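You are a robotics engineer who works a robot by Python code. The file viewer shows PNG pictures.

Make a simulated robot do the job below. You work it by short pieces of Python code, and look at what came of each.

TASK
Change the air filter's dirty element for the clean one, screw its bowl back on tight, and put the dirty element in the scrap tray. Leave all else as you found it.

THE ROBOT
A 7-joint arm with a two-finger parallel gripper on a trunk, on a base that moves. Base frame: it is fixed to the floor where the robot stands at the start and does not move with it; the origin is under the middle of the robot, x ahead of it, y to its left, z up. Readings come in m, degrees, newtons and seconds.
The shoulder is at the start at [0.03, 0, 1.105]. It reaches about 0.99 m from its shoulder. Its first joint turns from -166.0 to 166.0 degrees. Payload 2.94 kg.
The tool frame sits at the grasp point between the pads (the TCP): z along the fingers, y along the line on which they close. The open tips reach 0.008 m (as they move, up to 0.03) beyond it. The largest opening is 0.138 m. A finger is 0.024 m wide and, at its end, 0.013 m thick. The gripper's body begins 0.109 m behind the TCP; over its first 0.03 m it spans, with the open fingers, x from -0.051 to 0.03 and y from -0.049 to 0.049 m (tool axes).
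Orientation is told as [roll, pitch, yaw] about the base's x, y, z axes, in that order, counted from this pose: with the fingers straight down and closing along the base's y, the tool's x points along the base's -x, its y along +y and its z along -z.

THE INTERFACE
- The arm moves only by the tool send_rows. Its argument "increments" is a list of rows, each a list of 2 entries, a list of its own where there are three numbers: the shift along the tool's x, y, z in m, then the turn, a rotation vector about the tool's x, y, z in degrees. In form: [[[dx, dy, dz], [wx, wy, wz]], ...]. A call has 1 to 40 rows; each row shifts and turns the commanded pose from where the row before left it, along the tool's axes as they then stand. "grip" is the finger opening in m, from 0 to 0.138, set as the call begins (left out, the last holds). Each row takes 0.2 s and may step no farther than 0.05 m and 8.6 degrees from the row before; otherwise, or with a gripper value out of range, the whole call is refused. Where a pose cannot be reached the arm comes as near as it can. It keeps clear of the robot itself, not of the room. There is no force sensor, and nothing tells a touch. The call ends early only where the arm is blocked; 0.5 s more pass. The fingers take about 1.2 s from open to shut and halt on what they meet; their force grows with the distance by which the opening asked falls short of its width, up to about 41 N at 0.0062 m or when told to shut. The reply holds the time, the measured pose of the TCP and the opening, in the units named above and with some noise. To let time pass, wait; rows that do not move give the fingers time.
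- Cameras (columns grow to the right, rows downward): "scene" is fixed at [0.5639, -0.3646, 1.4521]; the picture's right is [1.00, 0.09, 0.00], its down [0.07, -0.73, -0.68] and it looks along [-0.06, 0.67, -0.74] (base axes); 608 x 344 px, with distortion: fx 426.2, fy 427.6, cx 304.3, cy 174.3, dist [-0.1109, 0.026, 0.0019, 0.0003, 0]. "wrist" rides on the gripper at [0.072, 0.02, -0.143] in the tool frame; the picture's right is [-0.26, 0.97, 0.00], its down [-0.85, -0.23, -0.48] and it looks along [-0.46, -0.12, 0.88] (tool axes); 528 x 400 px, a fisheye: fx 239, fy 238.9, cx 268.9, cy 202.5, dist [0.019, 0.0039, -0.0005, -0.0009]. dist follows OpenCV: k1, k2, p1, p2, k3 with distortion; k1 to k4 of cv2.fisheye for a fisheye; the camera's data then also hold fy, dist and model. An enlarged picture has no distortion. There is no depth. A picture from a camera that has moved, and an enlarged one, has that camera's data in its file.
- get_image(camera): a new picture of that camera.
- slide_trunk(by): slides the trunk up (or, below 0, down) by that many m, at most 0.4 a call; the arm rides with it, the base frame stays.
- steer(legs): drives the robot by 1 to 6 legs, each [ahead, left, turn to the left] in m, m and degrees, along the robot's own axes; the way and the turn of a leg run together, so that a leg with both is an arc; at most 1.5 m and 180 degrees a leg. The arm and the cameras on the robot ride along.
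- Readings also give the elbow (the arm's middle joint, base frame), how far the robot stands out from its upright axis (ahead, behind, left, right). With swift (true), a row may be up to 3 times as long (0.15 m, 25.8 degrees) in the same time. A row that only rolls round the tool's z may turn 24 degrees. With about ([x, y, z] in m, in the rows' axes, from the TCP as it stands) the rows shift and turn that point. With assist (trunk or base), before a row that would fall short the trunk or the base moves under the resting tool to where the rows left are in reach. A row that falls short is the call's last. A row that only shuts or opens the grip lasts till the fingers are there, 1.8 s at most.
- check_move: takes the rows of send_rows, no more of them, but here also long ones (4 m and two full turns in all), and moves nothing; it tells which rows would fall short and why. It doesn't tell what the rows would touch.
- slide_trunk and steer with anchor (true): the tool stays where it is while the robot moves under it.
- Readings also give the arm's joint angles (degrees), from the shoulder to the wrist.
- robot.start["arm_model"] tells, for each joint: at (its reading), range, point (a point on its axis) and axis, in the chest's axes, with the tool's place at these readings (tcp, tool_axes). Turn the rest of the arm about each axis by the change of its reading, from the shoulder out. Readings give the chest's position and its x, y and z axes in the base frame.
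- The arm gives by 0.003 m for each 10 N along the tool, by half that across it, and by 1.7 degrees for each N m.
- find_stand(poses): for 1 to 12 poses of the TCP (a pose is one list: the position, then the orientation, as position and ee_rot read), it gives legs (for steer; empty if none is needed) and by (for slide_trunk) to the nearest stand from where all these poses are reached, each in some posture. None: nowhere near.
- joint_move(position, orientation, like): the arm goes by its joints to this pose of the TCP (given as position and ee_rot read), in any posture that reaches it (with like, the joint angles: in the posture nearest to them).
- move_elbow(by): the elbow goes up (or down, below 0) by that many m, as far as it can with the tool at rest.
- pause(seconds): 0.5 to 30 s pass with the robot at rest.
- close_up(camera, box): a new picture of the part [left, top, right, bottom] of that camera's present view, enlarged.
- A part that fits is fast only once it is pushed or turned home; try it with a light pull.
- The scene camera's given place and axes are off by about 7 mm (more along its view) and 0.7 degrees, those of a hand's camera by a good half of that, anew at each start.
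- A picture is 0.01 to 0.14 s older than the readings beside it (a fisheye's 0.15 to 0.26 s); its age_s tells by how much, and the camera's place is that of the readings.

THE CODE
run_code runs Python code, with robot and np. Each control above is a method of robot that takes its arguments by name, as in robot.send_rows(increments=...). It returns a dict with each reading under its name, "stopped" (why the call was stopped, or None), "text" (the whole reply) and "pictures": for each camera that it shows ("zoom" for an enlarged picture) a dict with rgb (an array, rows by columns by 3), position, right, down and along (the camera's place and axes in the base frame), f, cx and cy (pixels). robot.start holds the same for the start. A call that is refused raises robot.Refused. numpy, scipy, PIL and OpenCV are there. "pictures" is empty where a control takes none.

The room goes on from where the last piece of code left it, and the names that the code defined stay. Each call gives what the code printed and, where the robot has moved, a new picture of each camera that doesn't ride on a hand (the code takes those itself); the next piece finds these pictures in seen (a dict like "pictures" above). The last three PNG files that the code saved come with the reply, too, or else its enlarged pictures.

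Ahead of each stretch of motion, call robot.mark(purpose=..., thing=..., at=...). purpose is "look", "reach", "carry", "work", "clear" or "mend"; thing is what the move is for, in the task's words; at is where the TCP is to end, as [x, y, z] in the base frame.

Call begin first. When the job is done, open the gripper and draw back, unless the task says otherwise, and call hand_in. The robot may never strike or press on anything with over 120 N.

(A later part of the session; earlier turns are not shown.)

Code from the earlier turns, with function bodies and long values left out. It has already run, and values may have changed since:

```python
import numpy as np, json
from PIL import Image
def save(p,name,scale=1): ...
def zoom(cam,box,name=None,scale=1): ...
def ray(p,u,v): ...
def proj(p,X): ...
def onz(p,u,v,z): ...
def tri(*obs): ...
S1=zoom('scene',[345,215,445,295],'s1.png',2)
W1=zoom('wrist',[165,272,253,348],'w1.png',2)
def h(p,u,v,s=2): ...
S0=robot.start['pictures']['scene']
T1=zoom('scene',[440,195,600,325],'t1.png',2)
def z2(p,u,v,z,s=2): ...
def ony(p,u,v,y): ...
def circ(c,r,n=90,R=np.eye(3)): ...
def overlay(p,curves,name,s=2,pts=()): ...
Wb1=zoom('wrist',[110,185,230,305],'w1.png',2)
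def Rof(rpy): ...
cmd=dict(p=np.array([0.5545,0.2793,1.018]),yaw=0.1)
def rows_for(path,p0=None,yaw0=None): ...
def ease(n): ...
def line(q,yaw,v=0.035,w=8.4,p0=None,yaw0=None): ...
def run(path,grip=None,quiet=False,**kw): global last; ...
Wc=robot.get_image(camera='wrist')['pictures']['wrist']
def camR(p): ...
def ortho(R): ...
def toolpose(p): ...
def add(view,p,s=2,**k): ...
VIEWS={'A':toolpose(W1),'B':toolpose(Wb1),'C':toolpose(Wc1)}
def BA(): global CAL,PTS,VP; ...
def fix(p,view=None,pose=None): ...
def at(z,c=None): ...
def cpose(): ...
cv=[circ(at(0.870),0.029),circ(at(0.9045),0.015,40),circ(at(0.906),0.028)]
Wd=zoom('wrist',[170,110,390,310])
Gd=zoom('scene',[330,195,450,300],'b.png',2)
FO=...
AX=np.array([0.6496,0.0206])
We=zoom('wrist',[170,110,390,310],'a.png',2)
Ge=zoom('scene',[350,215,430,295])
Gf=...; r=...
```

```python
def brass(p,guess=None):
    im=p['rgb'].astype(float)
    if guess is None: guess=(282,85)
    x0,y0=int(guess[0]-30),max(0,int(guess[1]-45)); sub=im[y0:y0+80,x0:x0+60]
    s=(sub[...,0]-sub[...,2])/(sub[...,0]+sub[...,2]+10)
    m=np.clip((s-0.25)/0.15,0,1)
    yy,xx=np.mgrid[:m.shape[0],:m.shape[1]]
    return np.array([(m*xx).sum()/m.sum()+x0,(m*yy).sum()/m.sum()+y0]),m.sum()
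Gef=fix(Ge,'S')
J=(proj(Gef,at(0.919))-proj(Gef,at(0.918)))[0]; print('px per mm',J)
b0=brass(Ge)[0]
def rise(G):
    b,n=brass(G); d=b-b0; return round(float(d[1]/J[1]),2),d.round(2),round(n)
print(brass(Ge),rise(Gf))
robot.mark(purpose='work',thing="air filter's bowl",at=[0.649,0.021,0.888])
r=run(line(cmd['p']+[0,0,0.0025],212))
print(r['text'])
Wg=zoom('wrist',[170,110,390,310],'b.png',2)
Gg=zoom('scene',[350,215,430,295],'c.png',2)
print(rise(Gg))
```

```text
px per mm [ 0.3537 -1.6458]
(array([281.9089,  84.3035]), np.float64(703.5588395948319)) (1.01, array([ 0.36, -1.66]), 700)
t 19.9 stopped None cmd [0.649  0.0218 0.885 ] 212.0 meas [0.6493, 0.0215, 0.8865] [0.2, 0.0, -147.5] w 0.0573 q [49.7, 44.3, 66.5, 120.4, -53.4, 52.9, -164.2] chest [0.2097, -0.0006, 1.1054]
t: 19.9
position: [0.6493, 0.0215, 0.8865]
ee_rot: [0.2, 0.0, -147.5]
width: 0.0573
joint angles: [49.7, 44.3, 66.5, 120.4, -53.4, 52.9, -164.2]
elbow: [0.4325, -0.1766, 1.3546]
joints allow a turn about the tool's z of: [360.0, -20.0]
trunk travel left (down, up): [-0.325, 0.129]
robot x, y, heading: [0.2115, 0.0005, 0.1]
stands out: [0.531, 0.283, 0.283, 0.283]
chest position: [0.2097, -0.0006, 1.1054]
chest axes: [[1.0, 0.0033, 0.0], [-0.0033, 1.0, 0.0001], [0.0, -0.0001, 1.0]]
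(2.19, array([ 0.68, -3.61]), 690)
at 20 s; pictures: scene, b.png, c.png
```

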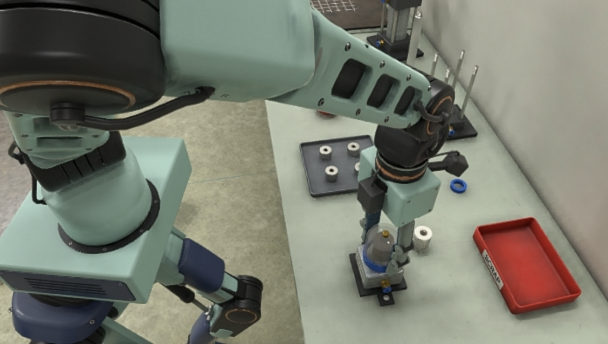

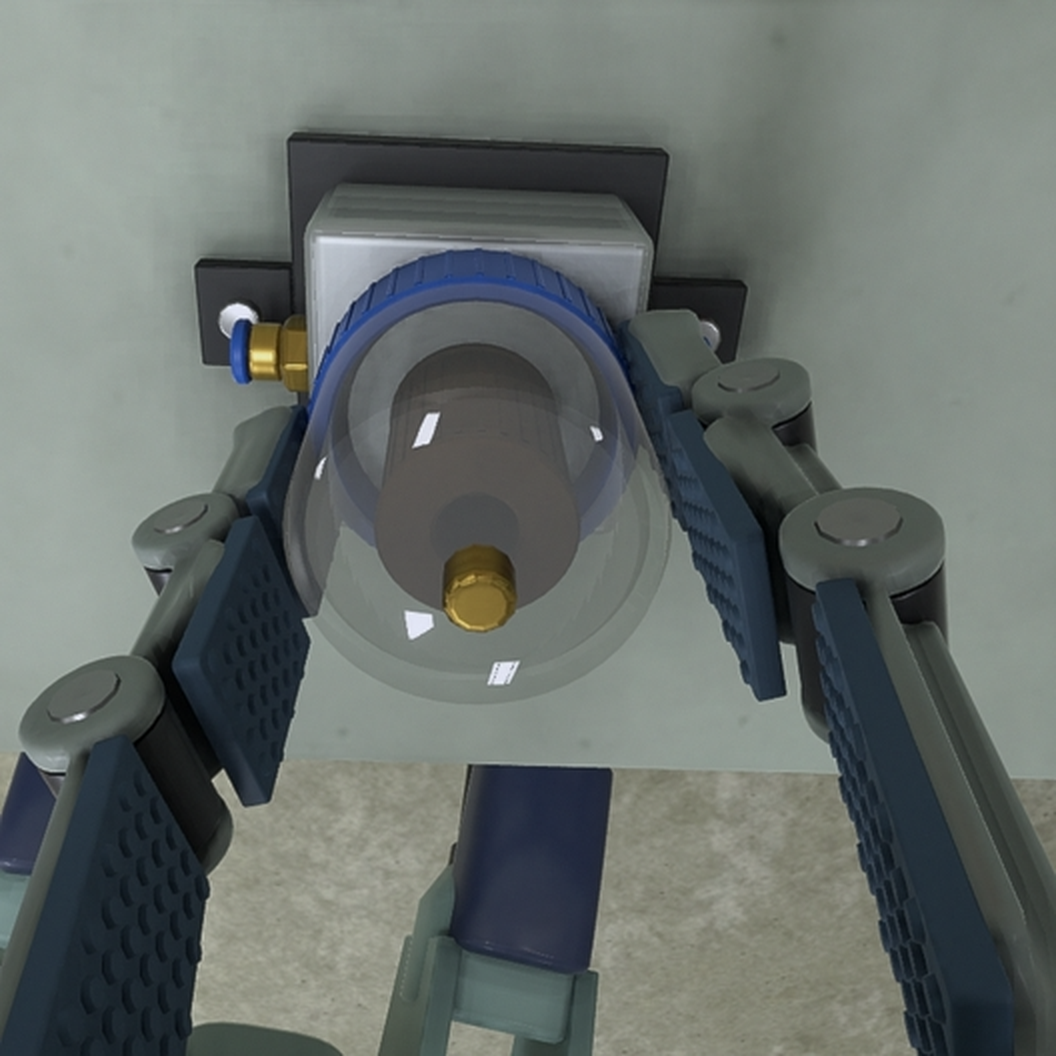

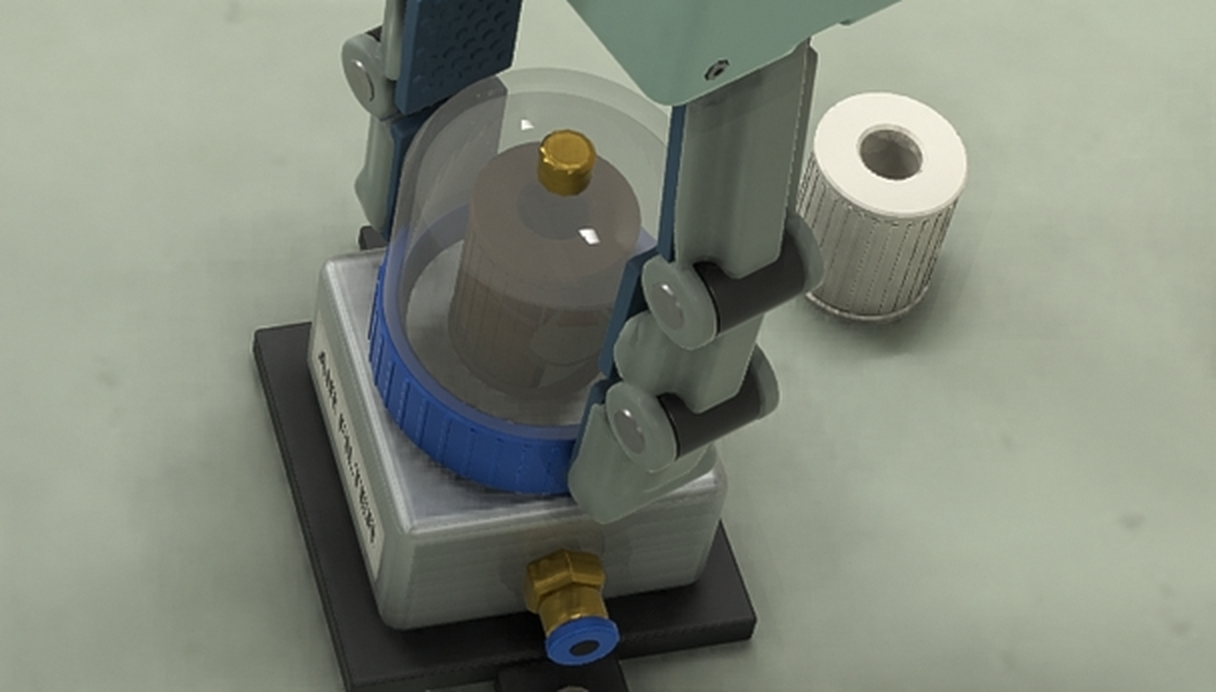

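```python
def spin(dyaw,dz0=0.,dz1=0.,w=16.):
    """roll about the tool axis; height changes go in the slow first and last rows"""
    s=np.sign(dyaw); mid=abs(dyaw)-24; n=int(np.ceil(mid/w))
    st=[(4,dz0/2),(8,dz0/2)]+[(mid/n,0)]*n+[(8,dz1/2),(4,dz1/2)]
    p=cmd['p'].copy();y=cmd['yaw'];out=[]
    for a,dz in st:
        p=p+[0,0,dz];y+=s*a;out.append((p,y))
    return out
def hold(): return [(cmd['p'].copy(),cmd['yaw'])]
robot.mark(purpose='work',thing="air filter's bowl",at=[0.649,0.021,0.886])
r=run(hold()+spin(-377,-0.0018,0,w=22),grip=0.076)
Gh=zoom('scene',[350,215,430,295],'c.png',2); print(rise(Gh))
Wh=zoom('wrist',[170,110,390,310],'a.png',2)
```

```text
t 24.9 stopped None cmd [0.649  0.0218 0.8832] -164.99999999999994 meas [0.6488, 0.0221, 0.8847] [-0.2, 0.2, -164.8] w 0.0765 q [-20.8, 25.1, -20.9, 120.6, 15.0, 36.6, 154.4] chest [0.2097, -0.0006, 1.1052]
(2.11, array([ 0.77, -3.48]), 691)
at 25 s; pictures: scene, c.png, a.png
```

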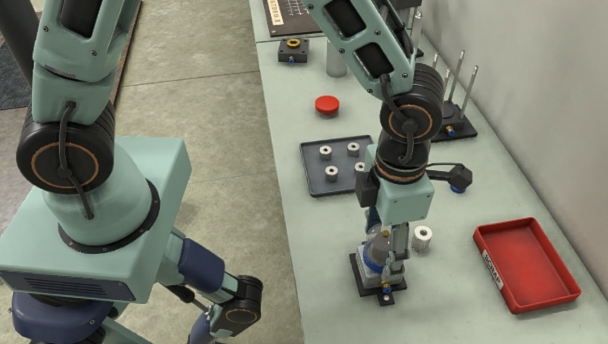

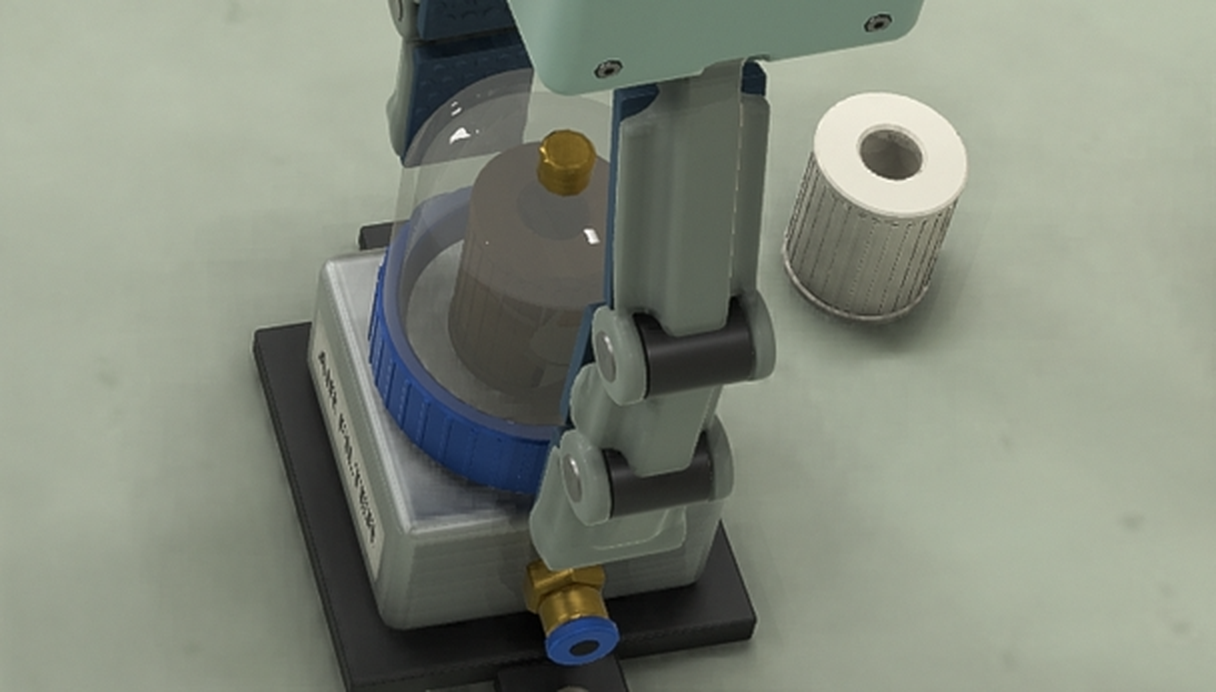

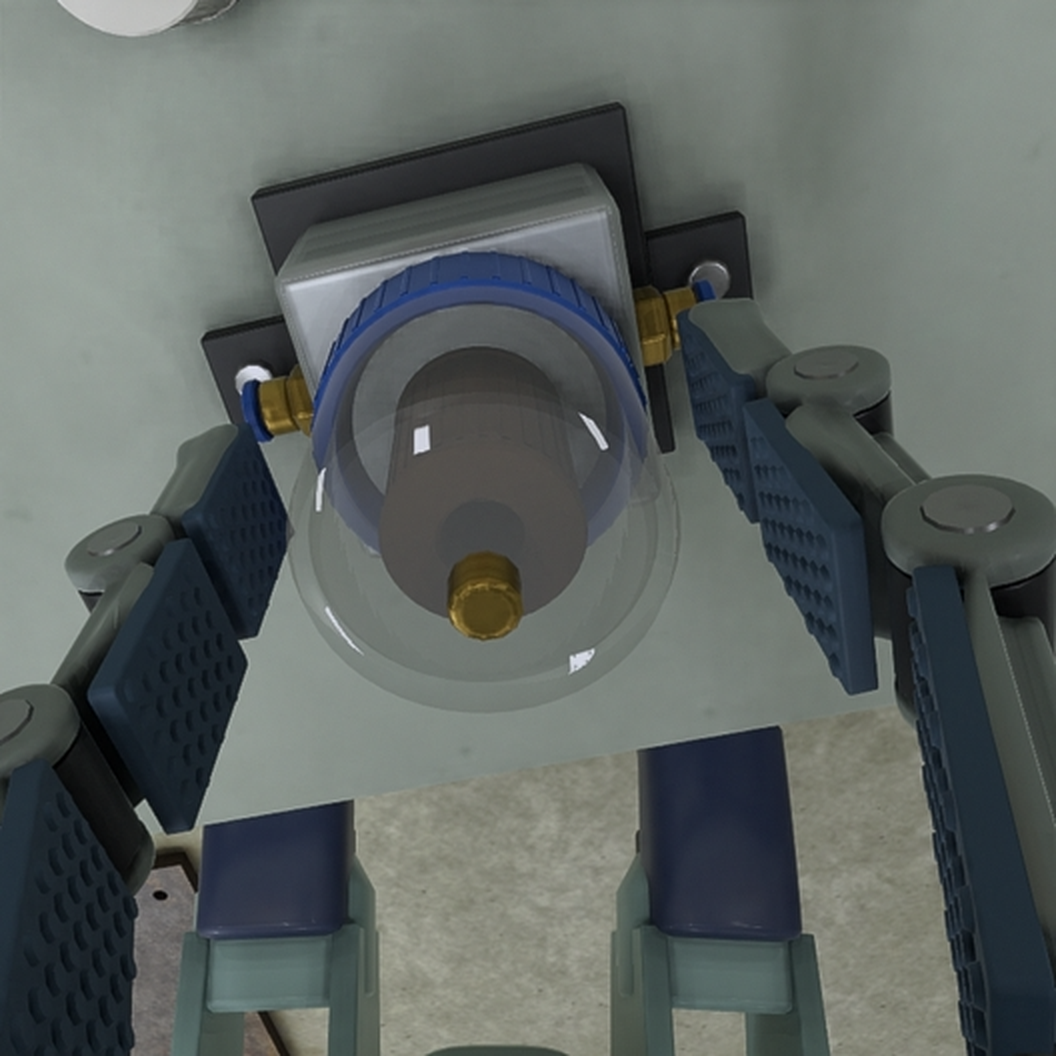

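```python
cmd['p']=np.array([0.649,0.0215,0.8847]); cmd['yaw']=-164.8
robot.mark(purpose='work',thing="air filter's bowl",at=[0.649,0.021,0.889])
r=run(hold()+spin(365,0.0018,0.003,w=15),grip=0.0)
Gi=zoom('scene',[350,215,430,295],'c.png',2); print(rise(Gi))
Wi=zoom('wrist',[170,110,390,310],'a.png',2)
```

```text
t 31.5 stopped None cmd [0.649  0.0215 0.8895] 200.2 meas [0.6488, 0.0208, 0.8879] [-0.1, 0.2, -159.2] w 0.0568 q [48.3, 41.5, 63.8, 120.7, -50.3, 50.4, -154.9] chest [0.2105, 0.0007, 1.1041]
(4.22, array([ 1.39, -6.95]), 688)
at 31 s; pictures: scene, c.png, a.png
```

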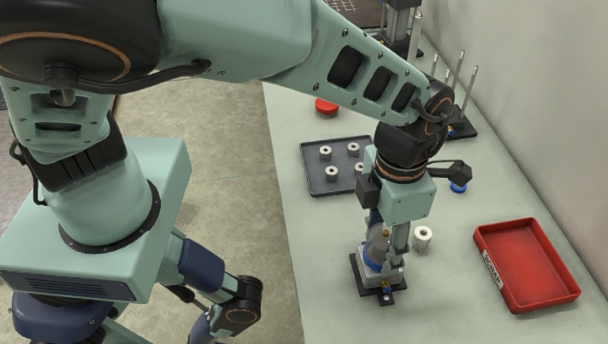

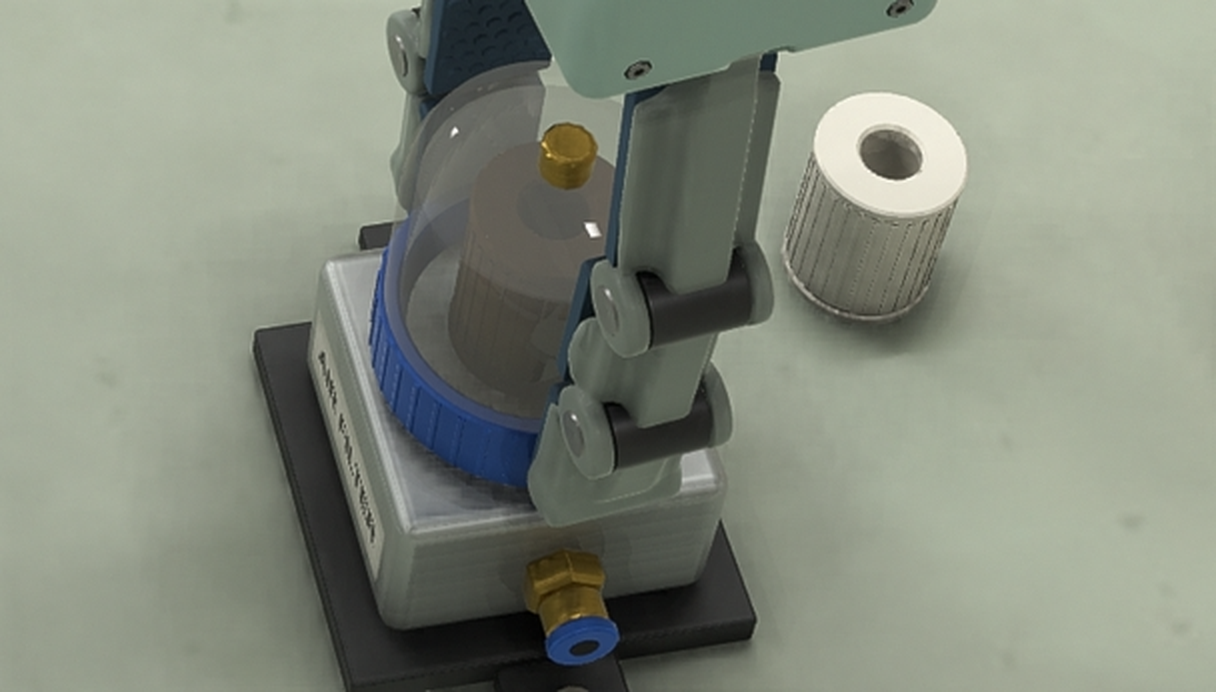

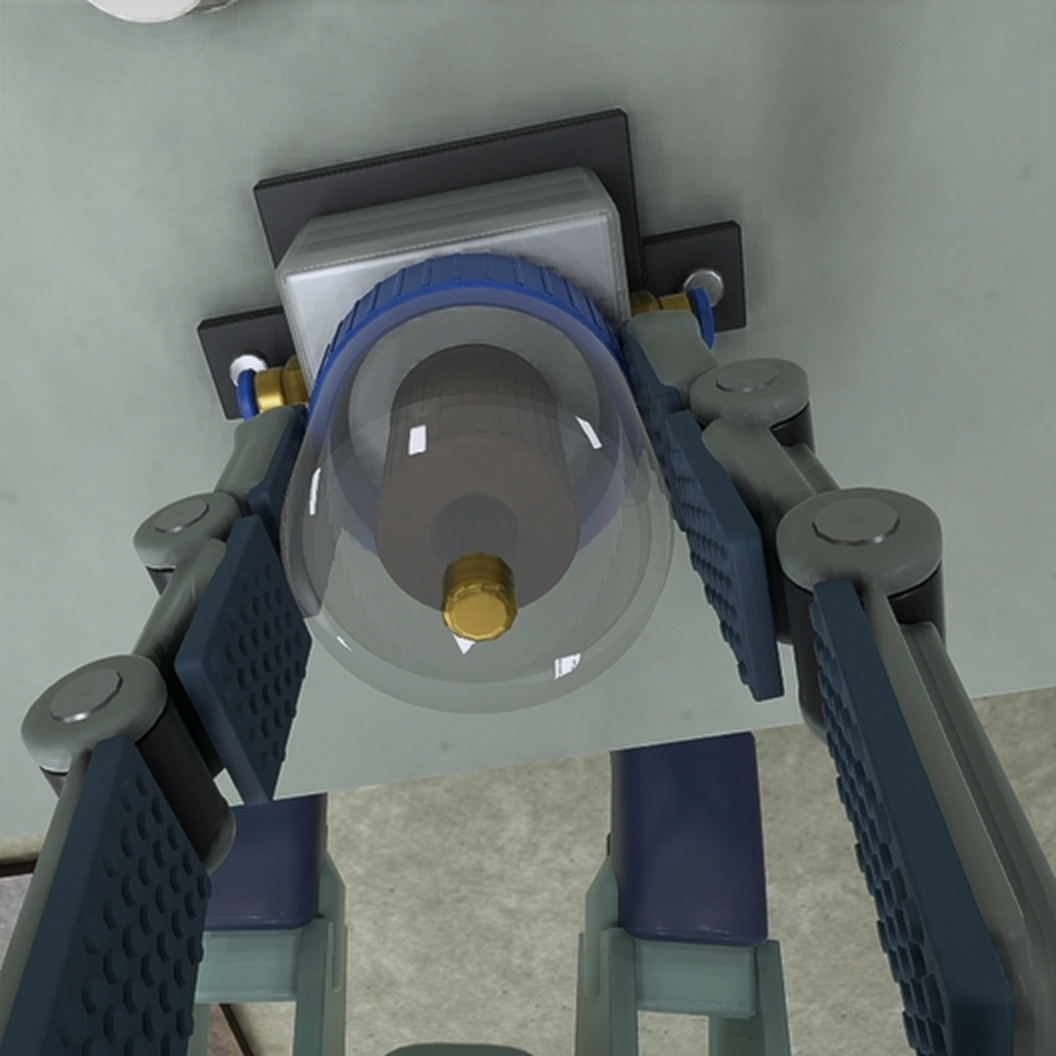

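```python
cmd['p']=np.array([0.649,0.0212,0.8872]); cmd['yaw']=200.6
robot.mark(purpose='work',thing="air filter's bowl",at=[0.649,0.021,0.887])
r=run(hold()+spin(-365,0,0,w=22),grip=0.076)
G=zoom('scene',[350,215,430,295]); print(rise(G))
Wj=zoom('wrist',[170,110,390,310],'b.png',2)
robot.mark(purpose='work',thing="air filter's bowl",at=[0.649,0.021,0.892])
r=run(hold()+spin(360,0.0018,0.003,w=15),grip=0.0)
Gk=zoom('scene',[350,215,430,295],'c.png',2); print(rise(Gk))
Wk=zoom('wrist',[170,110,390,310],'a.png',2)
```

```text
t 36.4 stopped None cmd [0.649  0.0212 0.8872] -164.4 meas [0.6488, 0.02, 0.8898] [-0.1, 0.0, -164.7] w 0.0763 q [-20.0, 24.4, -20.2, 120.2, 13.6, 37.5, 155.4] chest [0.2102, 0.0003, 1.1045]
(4.22, array([ 1.47, -6.94]), 688)
t 42.8 stopped None cmd [0.649  0.0212 0.892 ] 195.5999999999999 meas [0.6479, 0.0208, 0.8931] [-0.1, 0.0, -164.3] w 0.0576 q [47.9, 40.0, 63.1, 120.2, -48.0, 50.4, -151.6] chest [0.2103, 0.0005, 1.105]
(7.93, array([  2.88, -13.05]), 687)
at 43 s; pictures: scene, b.png, c.png, a.png
```

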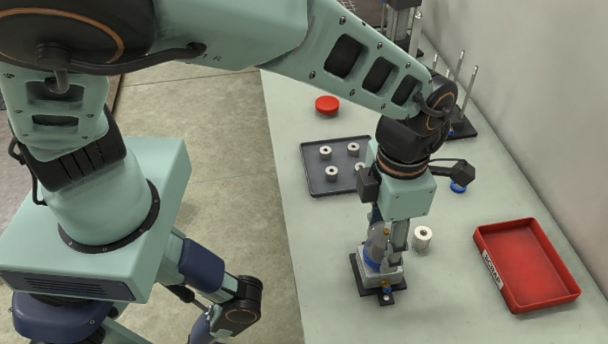

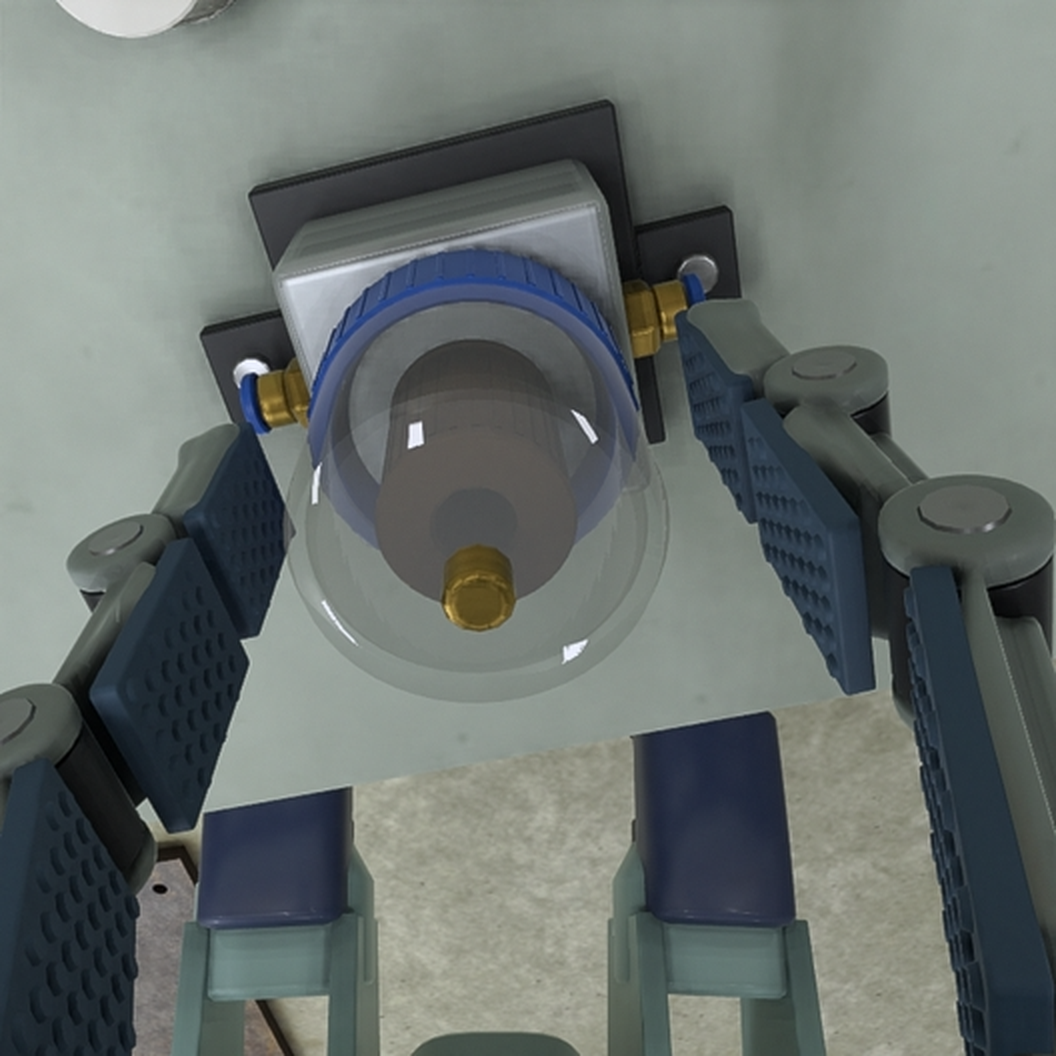

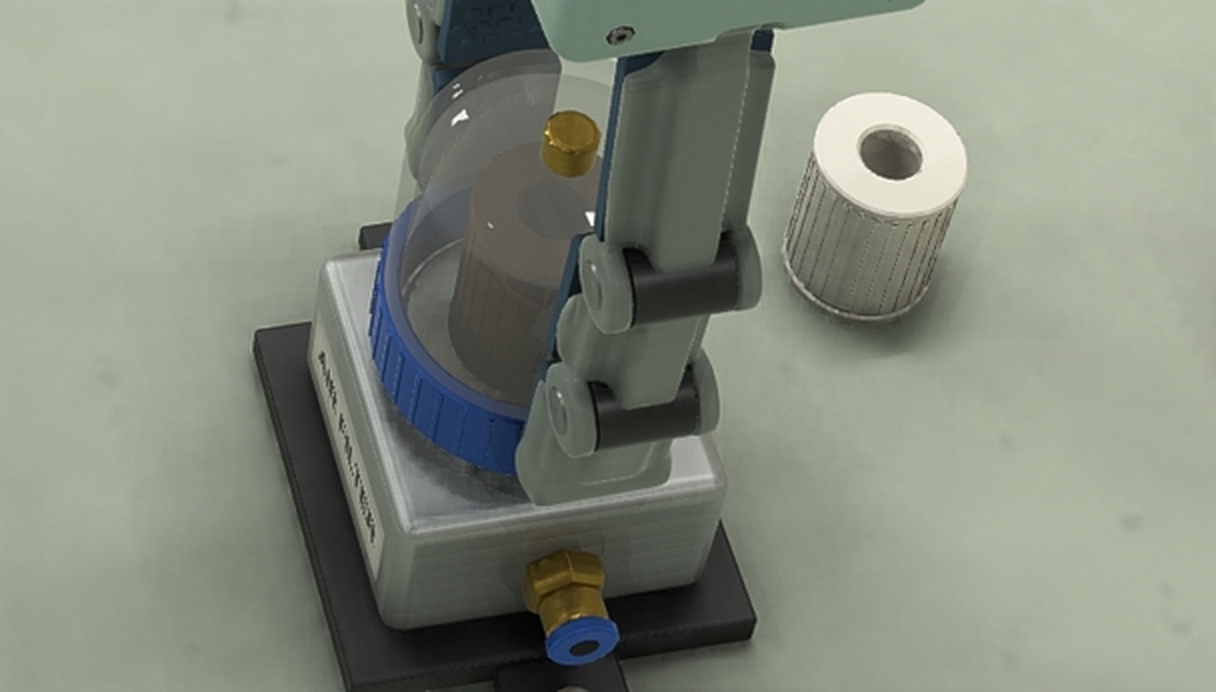

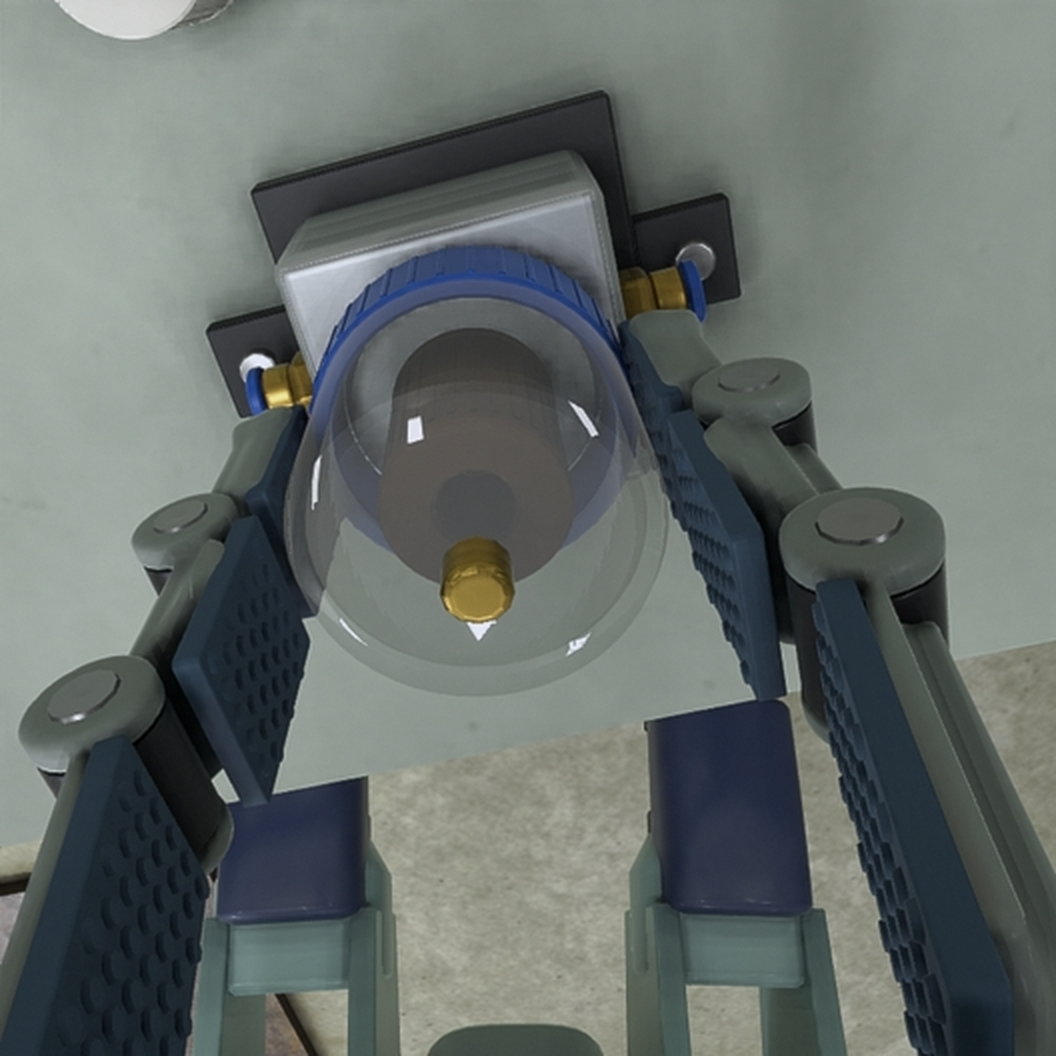

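```python
def circz(p,c,r,uvs,z0):
    out=[]
    for u,v in uvs:
        o,d=ray(p,u/2-.25,v/2-.25)
        a=d[:2]@d[:2];b=2*d[:2]@(o[:2]-c[:2]);cc=(o[:2]-c[:2])@(o[:2]-c[:2])-r*r
        t=np.roots([a,b,cc]).real; zz=o[2]+t*d[2]; out.append(zz[np.argmin(abs(zz-z0))])
    return np.array(out)
S1f=fix(S1,'S');W1f=fix(W1,'A');T1f=fix(T1,'S');Wb1f=fix(Wb1,'B')
print('collar bottom',circz(S1f,AX,0.0288,[(500,497),(440,487),(560,486)],0.85),circz(W1f,AX,0.0288,[(390,394),(440,399)],0.85))
print('clean bottom',circz(S1f,PTS['clean'],0.015,[(820,323),(790,317)],0.81),circz(W1f,PTS['clean'],0.015,[(832,427)],0.81))
print('dirty bottom',circz(S1f,AX,0.015,[(487,396)],0.86),circz(W1f,AX,0.015,[(400,486)],0.86))
print('plate bottom',circz(W1f,PTS['pA'],0.0001,[(507,130)],0.81),circz(S1f,PTS['pB'],0.0001,[(706,636)],0.81))
print('body top',tri(h(S1f,286,262),h(W1f,439,348)),tri(h(S1f,362,527),h(W1f,212,440)))
print('tray',tri(h(T1f,437,160),h(Wb1f,998,803)),tri(h(T1f,665,580),h(Wb1f,588,965)))
for uv in [(437,160),(735,113),(1013,512),(665,580)]: print('rim',z2(T1f,*uv,0.84))
for uv in [(760,0),(1216,630)]: print('wall',z2(T1f,*uv,0.809))
Wcf=fix(Wc,'C')
for uv in [(900,100),(885,330),(850,440)]: print('seam',z2(Wcf,*uv,0.809))
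overlay(fix(S0,'S'),[circ([0.755,-0.065,0.809],0.029),circ([0.755,-0.065,0.809],0.06)],'a.png',pts=[[0.9,0.04,0.812]])
```

```text
collar bottom [0.8544 0.855  0.8535] [0.8541 0.8539]
clean bottom [0.8083 0.8084] [0.8087]
dirty bottom [0.8668] [0.8646]
plate bottom [0.8087] [0.8083]
body top (array([0.6137, 0.0423, 0.8523]), [1.4133730881907185e-05, 1.4133730881923388e-05]) (array([ 0.6274, -0.0148,  0.8523]), [0.00011263134064953431, 0.00011263134064950544])
tray (array([0.8285, 0.1067, 0.8375]), [0.00040011326203976517, 0.00040011326204004457]) (array([ 0.8657, -0.0458,  0.8367]), [0.00044266064594595216, 0.00044266064594610357])
rim [0.8271 0.1045 0.84  ]
rim [0.9359 0.1327 0.84  ]
rim [ 0.9748 -0.0176  0.84  ]
rim [ 0.8636 -0.0478  0.84  ]
wall [0.9808 0.215  0.809 ]
wall [ 1.0424 -0.0361  0.809 ]
seam [ 0.8568 -0.2082  0.809 ]
seam [ 0.6871 -0.2596  0.809 ]
seam [ 0.5863 -0.2755  0.809 ]
at 43 s; pictures: a.png
```

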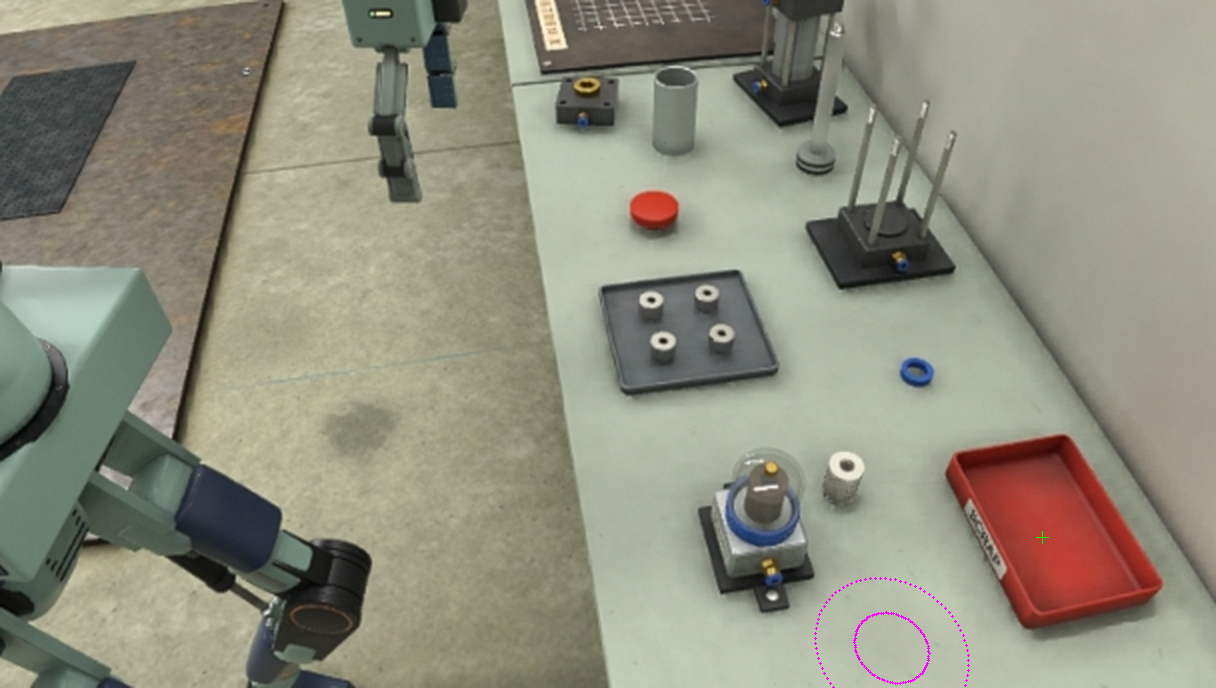

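```python
def curve(wps,yaw,v=0.03,rad=0.03,v0=0.008,v1=0.005,acc=0.007,w=8.4,ys=(0.,1.),slow0=0.,slow1=0.):
    """polyline from the present aim with rounded corners; v = m per row; slow0/slow1: length kept at v0/v1"""
    P=[cmd['p'].copy()]+[np.array(q,float) for q in wps]
    rads=rad if hasattr(rad,'__len__') else [rad]*(len(P)-2)
    D=[P[0]]
    for i in range(1,len(P)-1):
        a,b,c=P[i-1],P[i],P[i+1]
        la,lc=np.linalg.norm(b-a),np.linalg.norm(c-b)
        ra=min(rads[i-1],la*(0.5 if i>1 else 1));rc=min(rads[i-1],lc*(0.5 if i<len(P)-2 else 1))
        s=b-(b-a)/la*ra;e=b+(c-b)/lc*rc
        for t in np.linspace(0,1,30): D.append((1-t)**2*s+2*t*(1-t)*b+t*t*e)
    D.append(P[-1]);D=np.array(D)
    S=np.r_[0,np.cumsum(np.linalg.norm(np.diff(D,axis=0),axis=1))];L=S[-1]
    y0=cmd['yaw'];dy=yaw-y0
    def yf(s):
        t=np.clip((s/L-ys[0])/(ys[1]-ys[0]),0,1); return y0+dy*(0.5*t+0.5*(3*t*t-2*t**3))
    ss=np.linspace(0,L,3000)
    vv=np.minimum(v,np.minimum(np.sqrt(v0**2+2*acc*np.maximum(0,ss-slow0)),np.sqrt(v1**2+2*acc*np.maximum(0,L-slow1-ss))))
    g=np.abs(np.gradient(yf(ss),ss))+1e-9; vv=np.minimum(vv,w*0.97/g)
    T=np.r_[0,np.cumsum(np.diff(ss)/vv[1:])];n=int(np.ceil(T[-1]))
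    sk=np.interp(np.linspace(0,T[-1],n+1)[1:],T,ss)
    return [(np.array([np.interp(s,S,D[:,k]) for k in range(3)]),float(yf(s))) for s in sk]
cmd['p']=np.array([0.6490,0.0208,0.8936]); cmd['yaw']=195.7
B=np.array([0.755,-0.065])
robot.mark(purpose='carry',thing="air filter's bowl",at=[0.755,-0.065,0.840])
pth=curve([[0.649,0.0208,0.972],[*B,0.972],[*B,0.846]],150,rad=[0.025,0.05],v0=0.004,slow0=0.008,ys=(0.15,0.9))
print(len(pth),robot.check_move(increments=rows_for(pth))['text'])
r=run(pth+[pth[-1]])
Gl=zoom('scene',[340,215,520,344]); 
Wl=zoom('wrist',[170,110,390,310],'a.png',2)
overlay(fix(Gl,'S'),[circ([*B,0.8085],0.029),circ([*B,0.8145],0.029)],'c.png',pts=[[*B,0.846+0.035]])
```

```text
16 every row is in reach
t 46.3 stopped None cmd [ 0.755 -0.065  0.846] 150.0 meas [0.7533, -0.0661, 0.8463] [-0.1, -0.1, 149.9] w 0.0002 q [40.0, 50.4, 46.2, 98.0, -44.9, 51.8, -124.5] chest [0.2104, 0.0005, 1.1044]
at 46 s; pictures: scene, a.png, c.png
```

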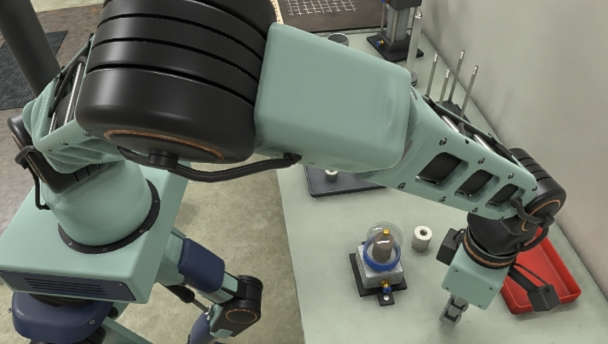

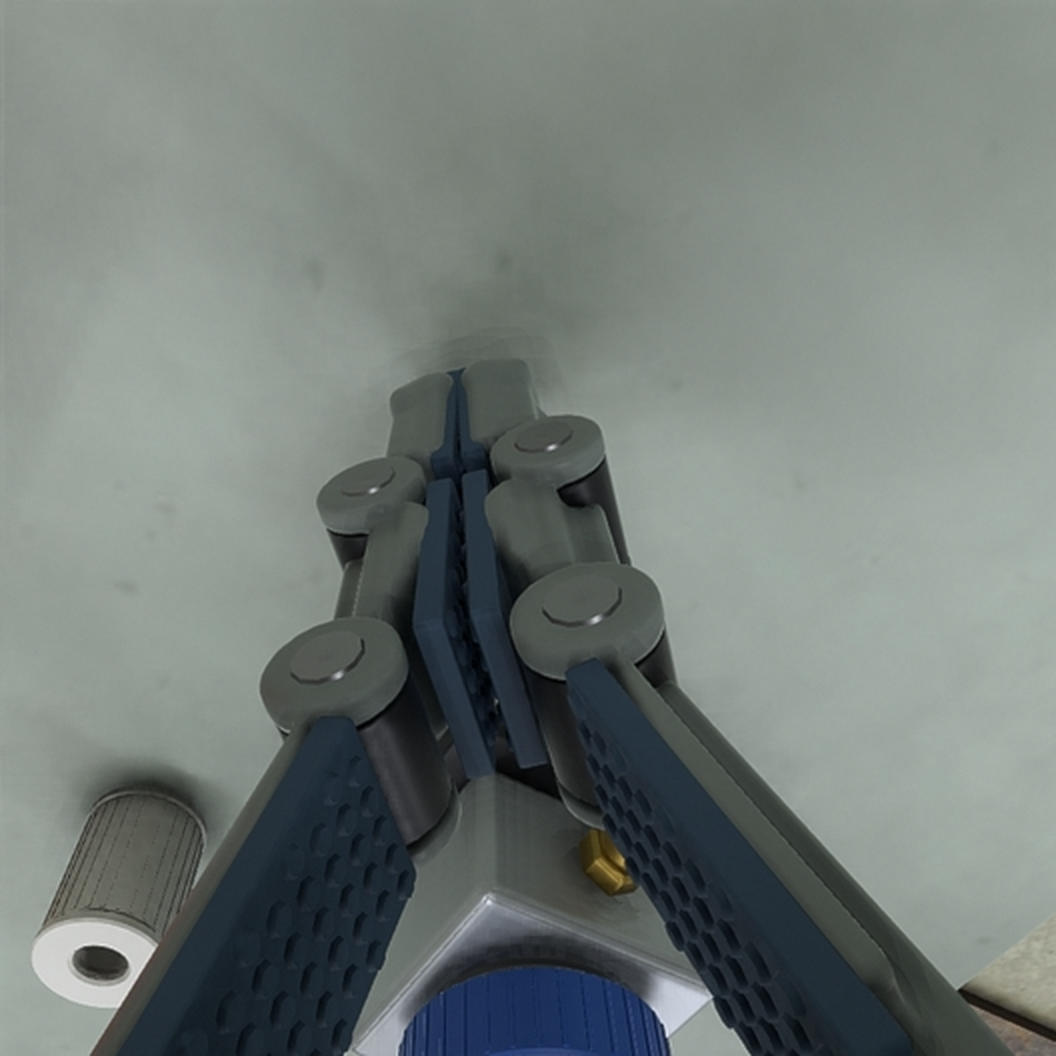

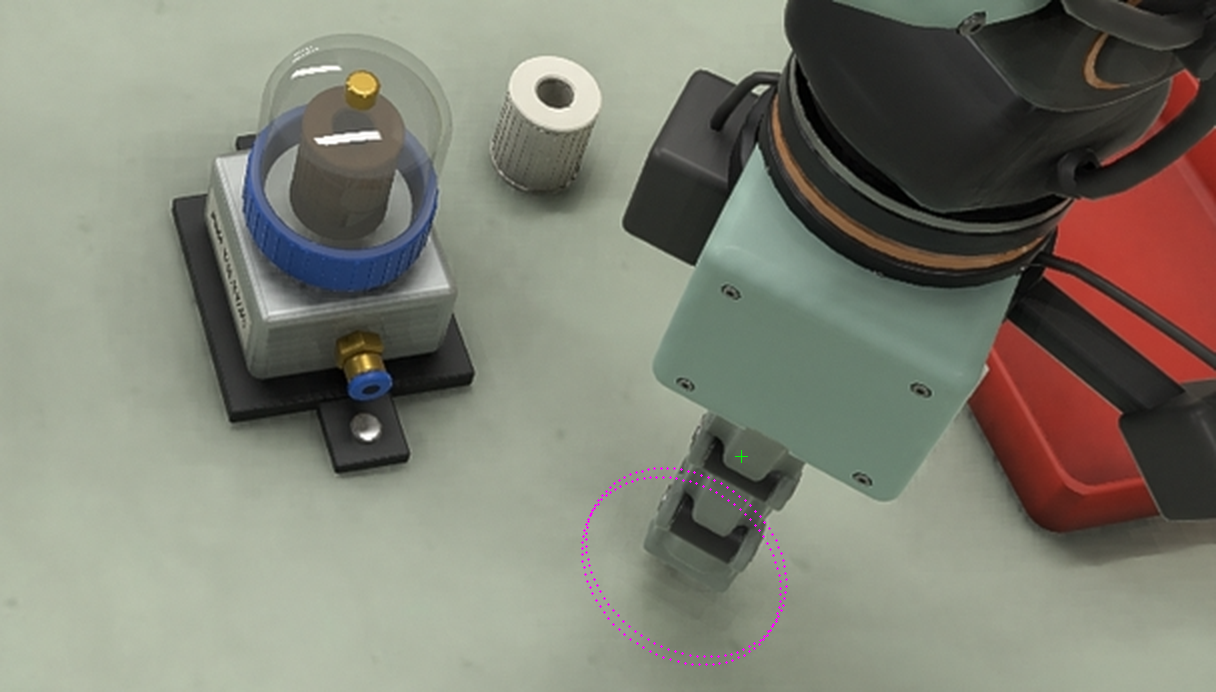

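```python
Gm=zoom('scene',[350,215,430,295],'c.png',2); print(rise(Gm))
Wm=zoom('wrist',[200,250,340,390],'a.png',2)
```

```text
(6.15, array([  2.22, -10.12]), 663)
at 46 s; pictures: c.png, a.png
```

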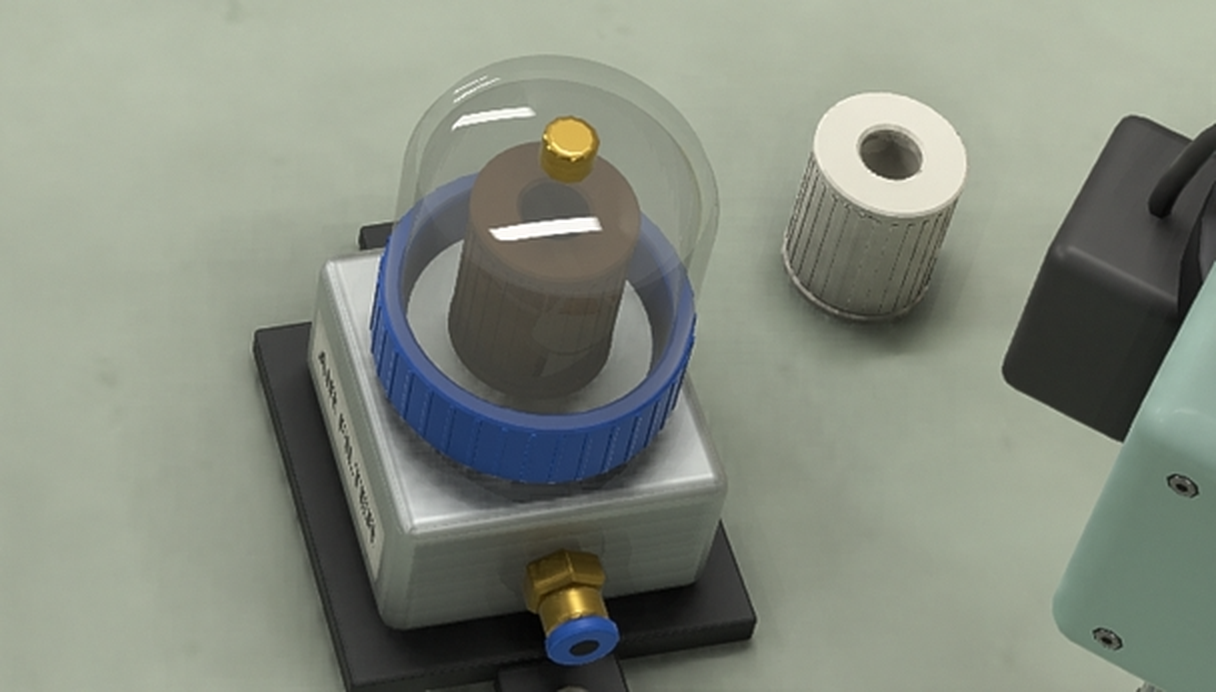

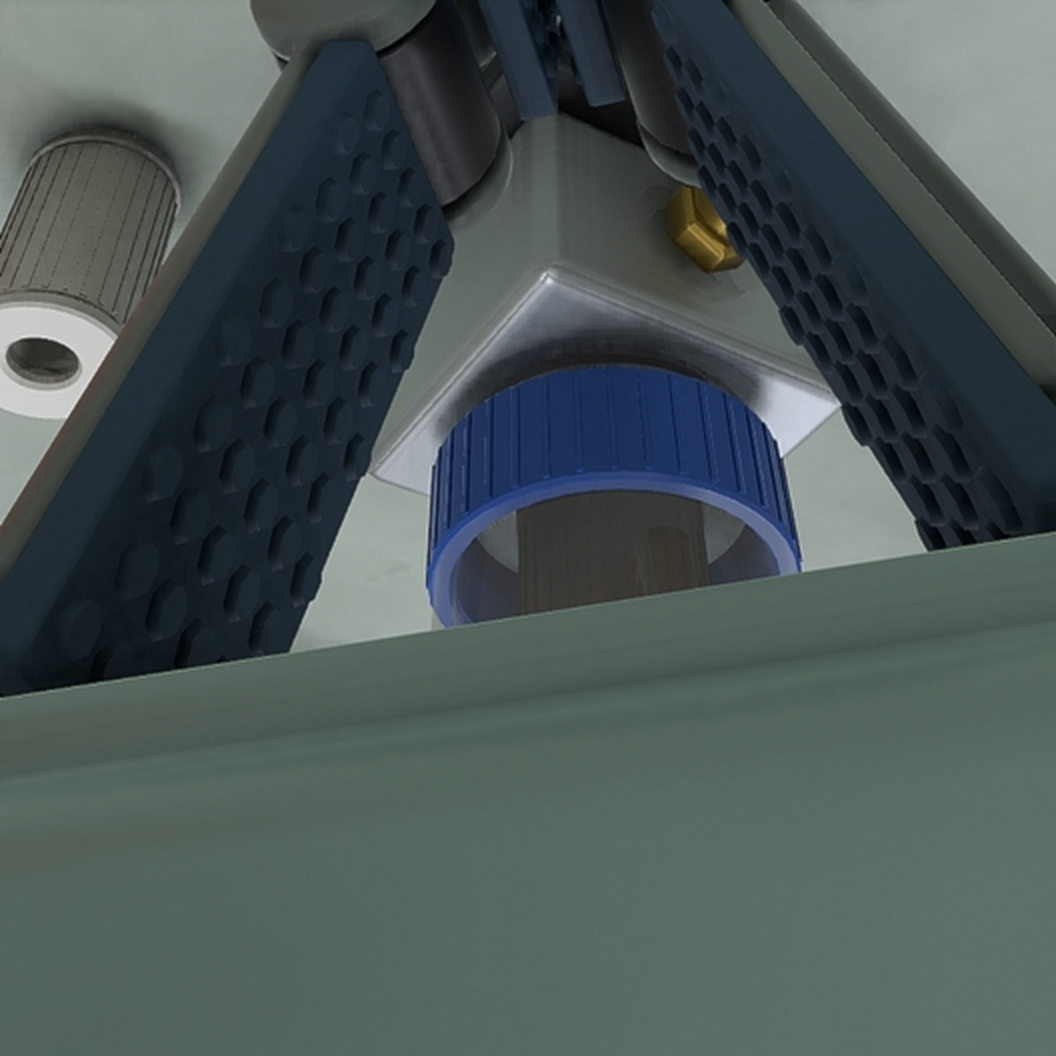

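```python
for p,y in pth: print(p,round(y,1))
def crop(p,box,s): return Image.fromarray(p['rgb']).crop(box).resize(((box[2]-box[0])*s,(box[3]-box[1])*s),Image.LANCZOS)
bx=(170,130,370,270)
ims=[crop(G,bx,3) for G in (Ge,Gi,Gk,Gm)]
im=Image.new('RGB',(1200,840))
for i,a in enumerate(ims): im.paste(a,((i%2)*600,(i//2)*420))
im.save('a.png')
bx=(140,105,340,365)
ims=[crop(G,bx,3) for G in (We,Wi,Wj,Wk)]
im=Image.new('RGB',(1200,1560))
for i,a in enumerate(ims): im.paste(a,((i%2)*600,(i//2)*780))
im.save('b.png')
```

```text
[0.649  0.0208 0.8974] 195.7
[0.649  0.0208 0.9012] 195.7
[0.649  0.0208 0.9077] 195.7
[0.649  0.0208 0.9205] 195.7
[0.649  0.0208 0.9396] 195.7
[0.6528 0.0178 0.9642] 192.6
[0.6732 0.0012 0.972 ] 187.5
[ 0.6954 -0.0168  0.972 ] 181.3
[ 0.7177 -0.0348  0.972 ] 174.5
[ 0.7391 -0.0521  0.9655] 167.6
[ 0.7526 -0.0631  0.9437] 161.0
[ 0.755  -0.065   0.9154] 155.3
[ 0.755  -0.065   0.8887] 151.3
[ 0.755  -0.065   0.8681] 150.0
[ 0.755  -0.065   0.8539] 150.0
[ 0.755 -0.065  0.846] 150.0
at 46 s; pictures: a.png, b.png
```

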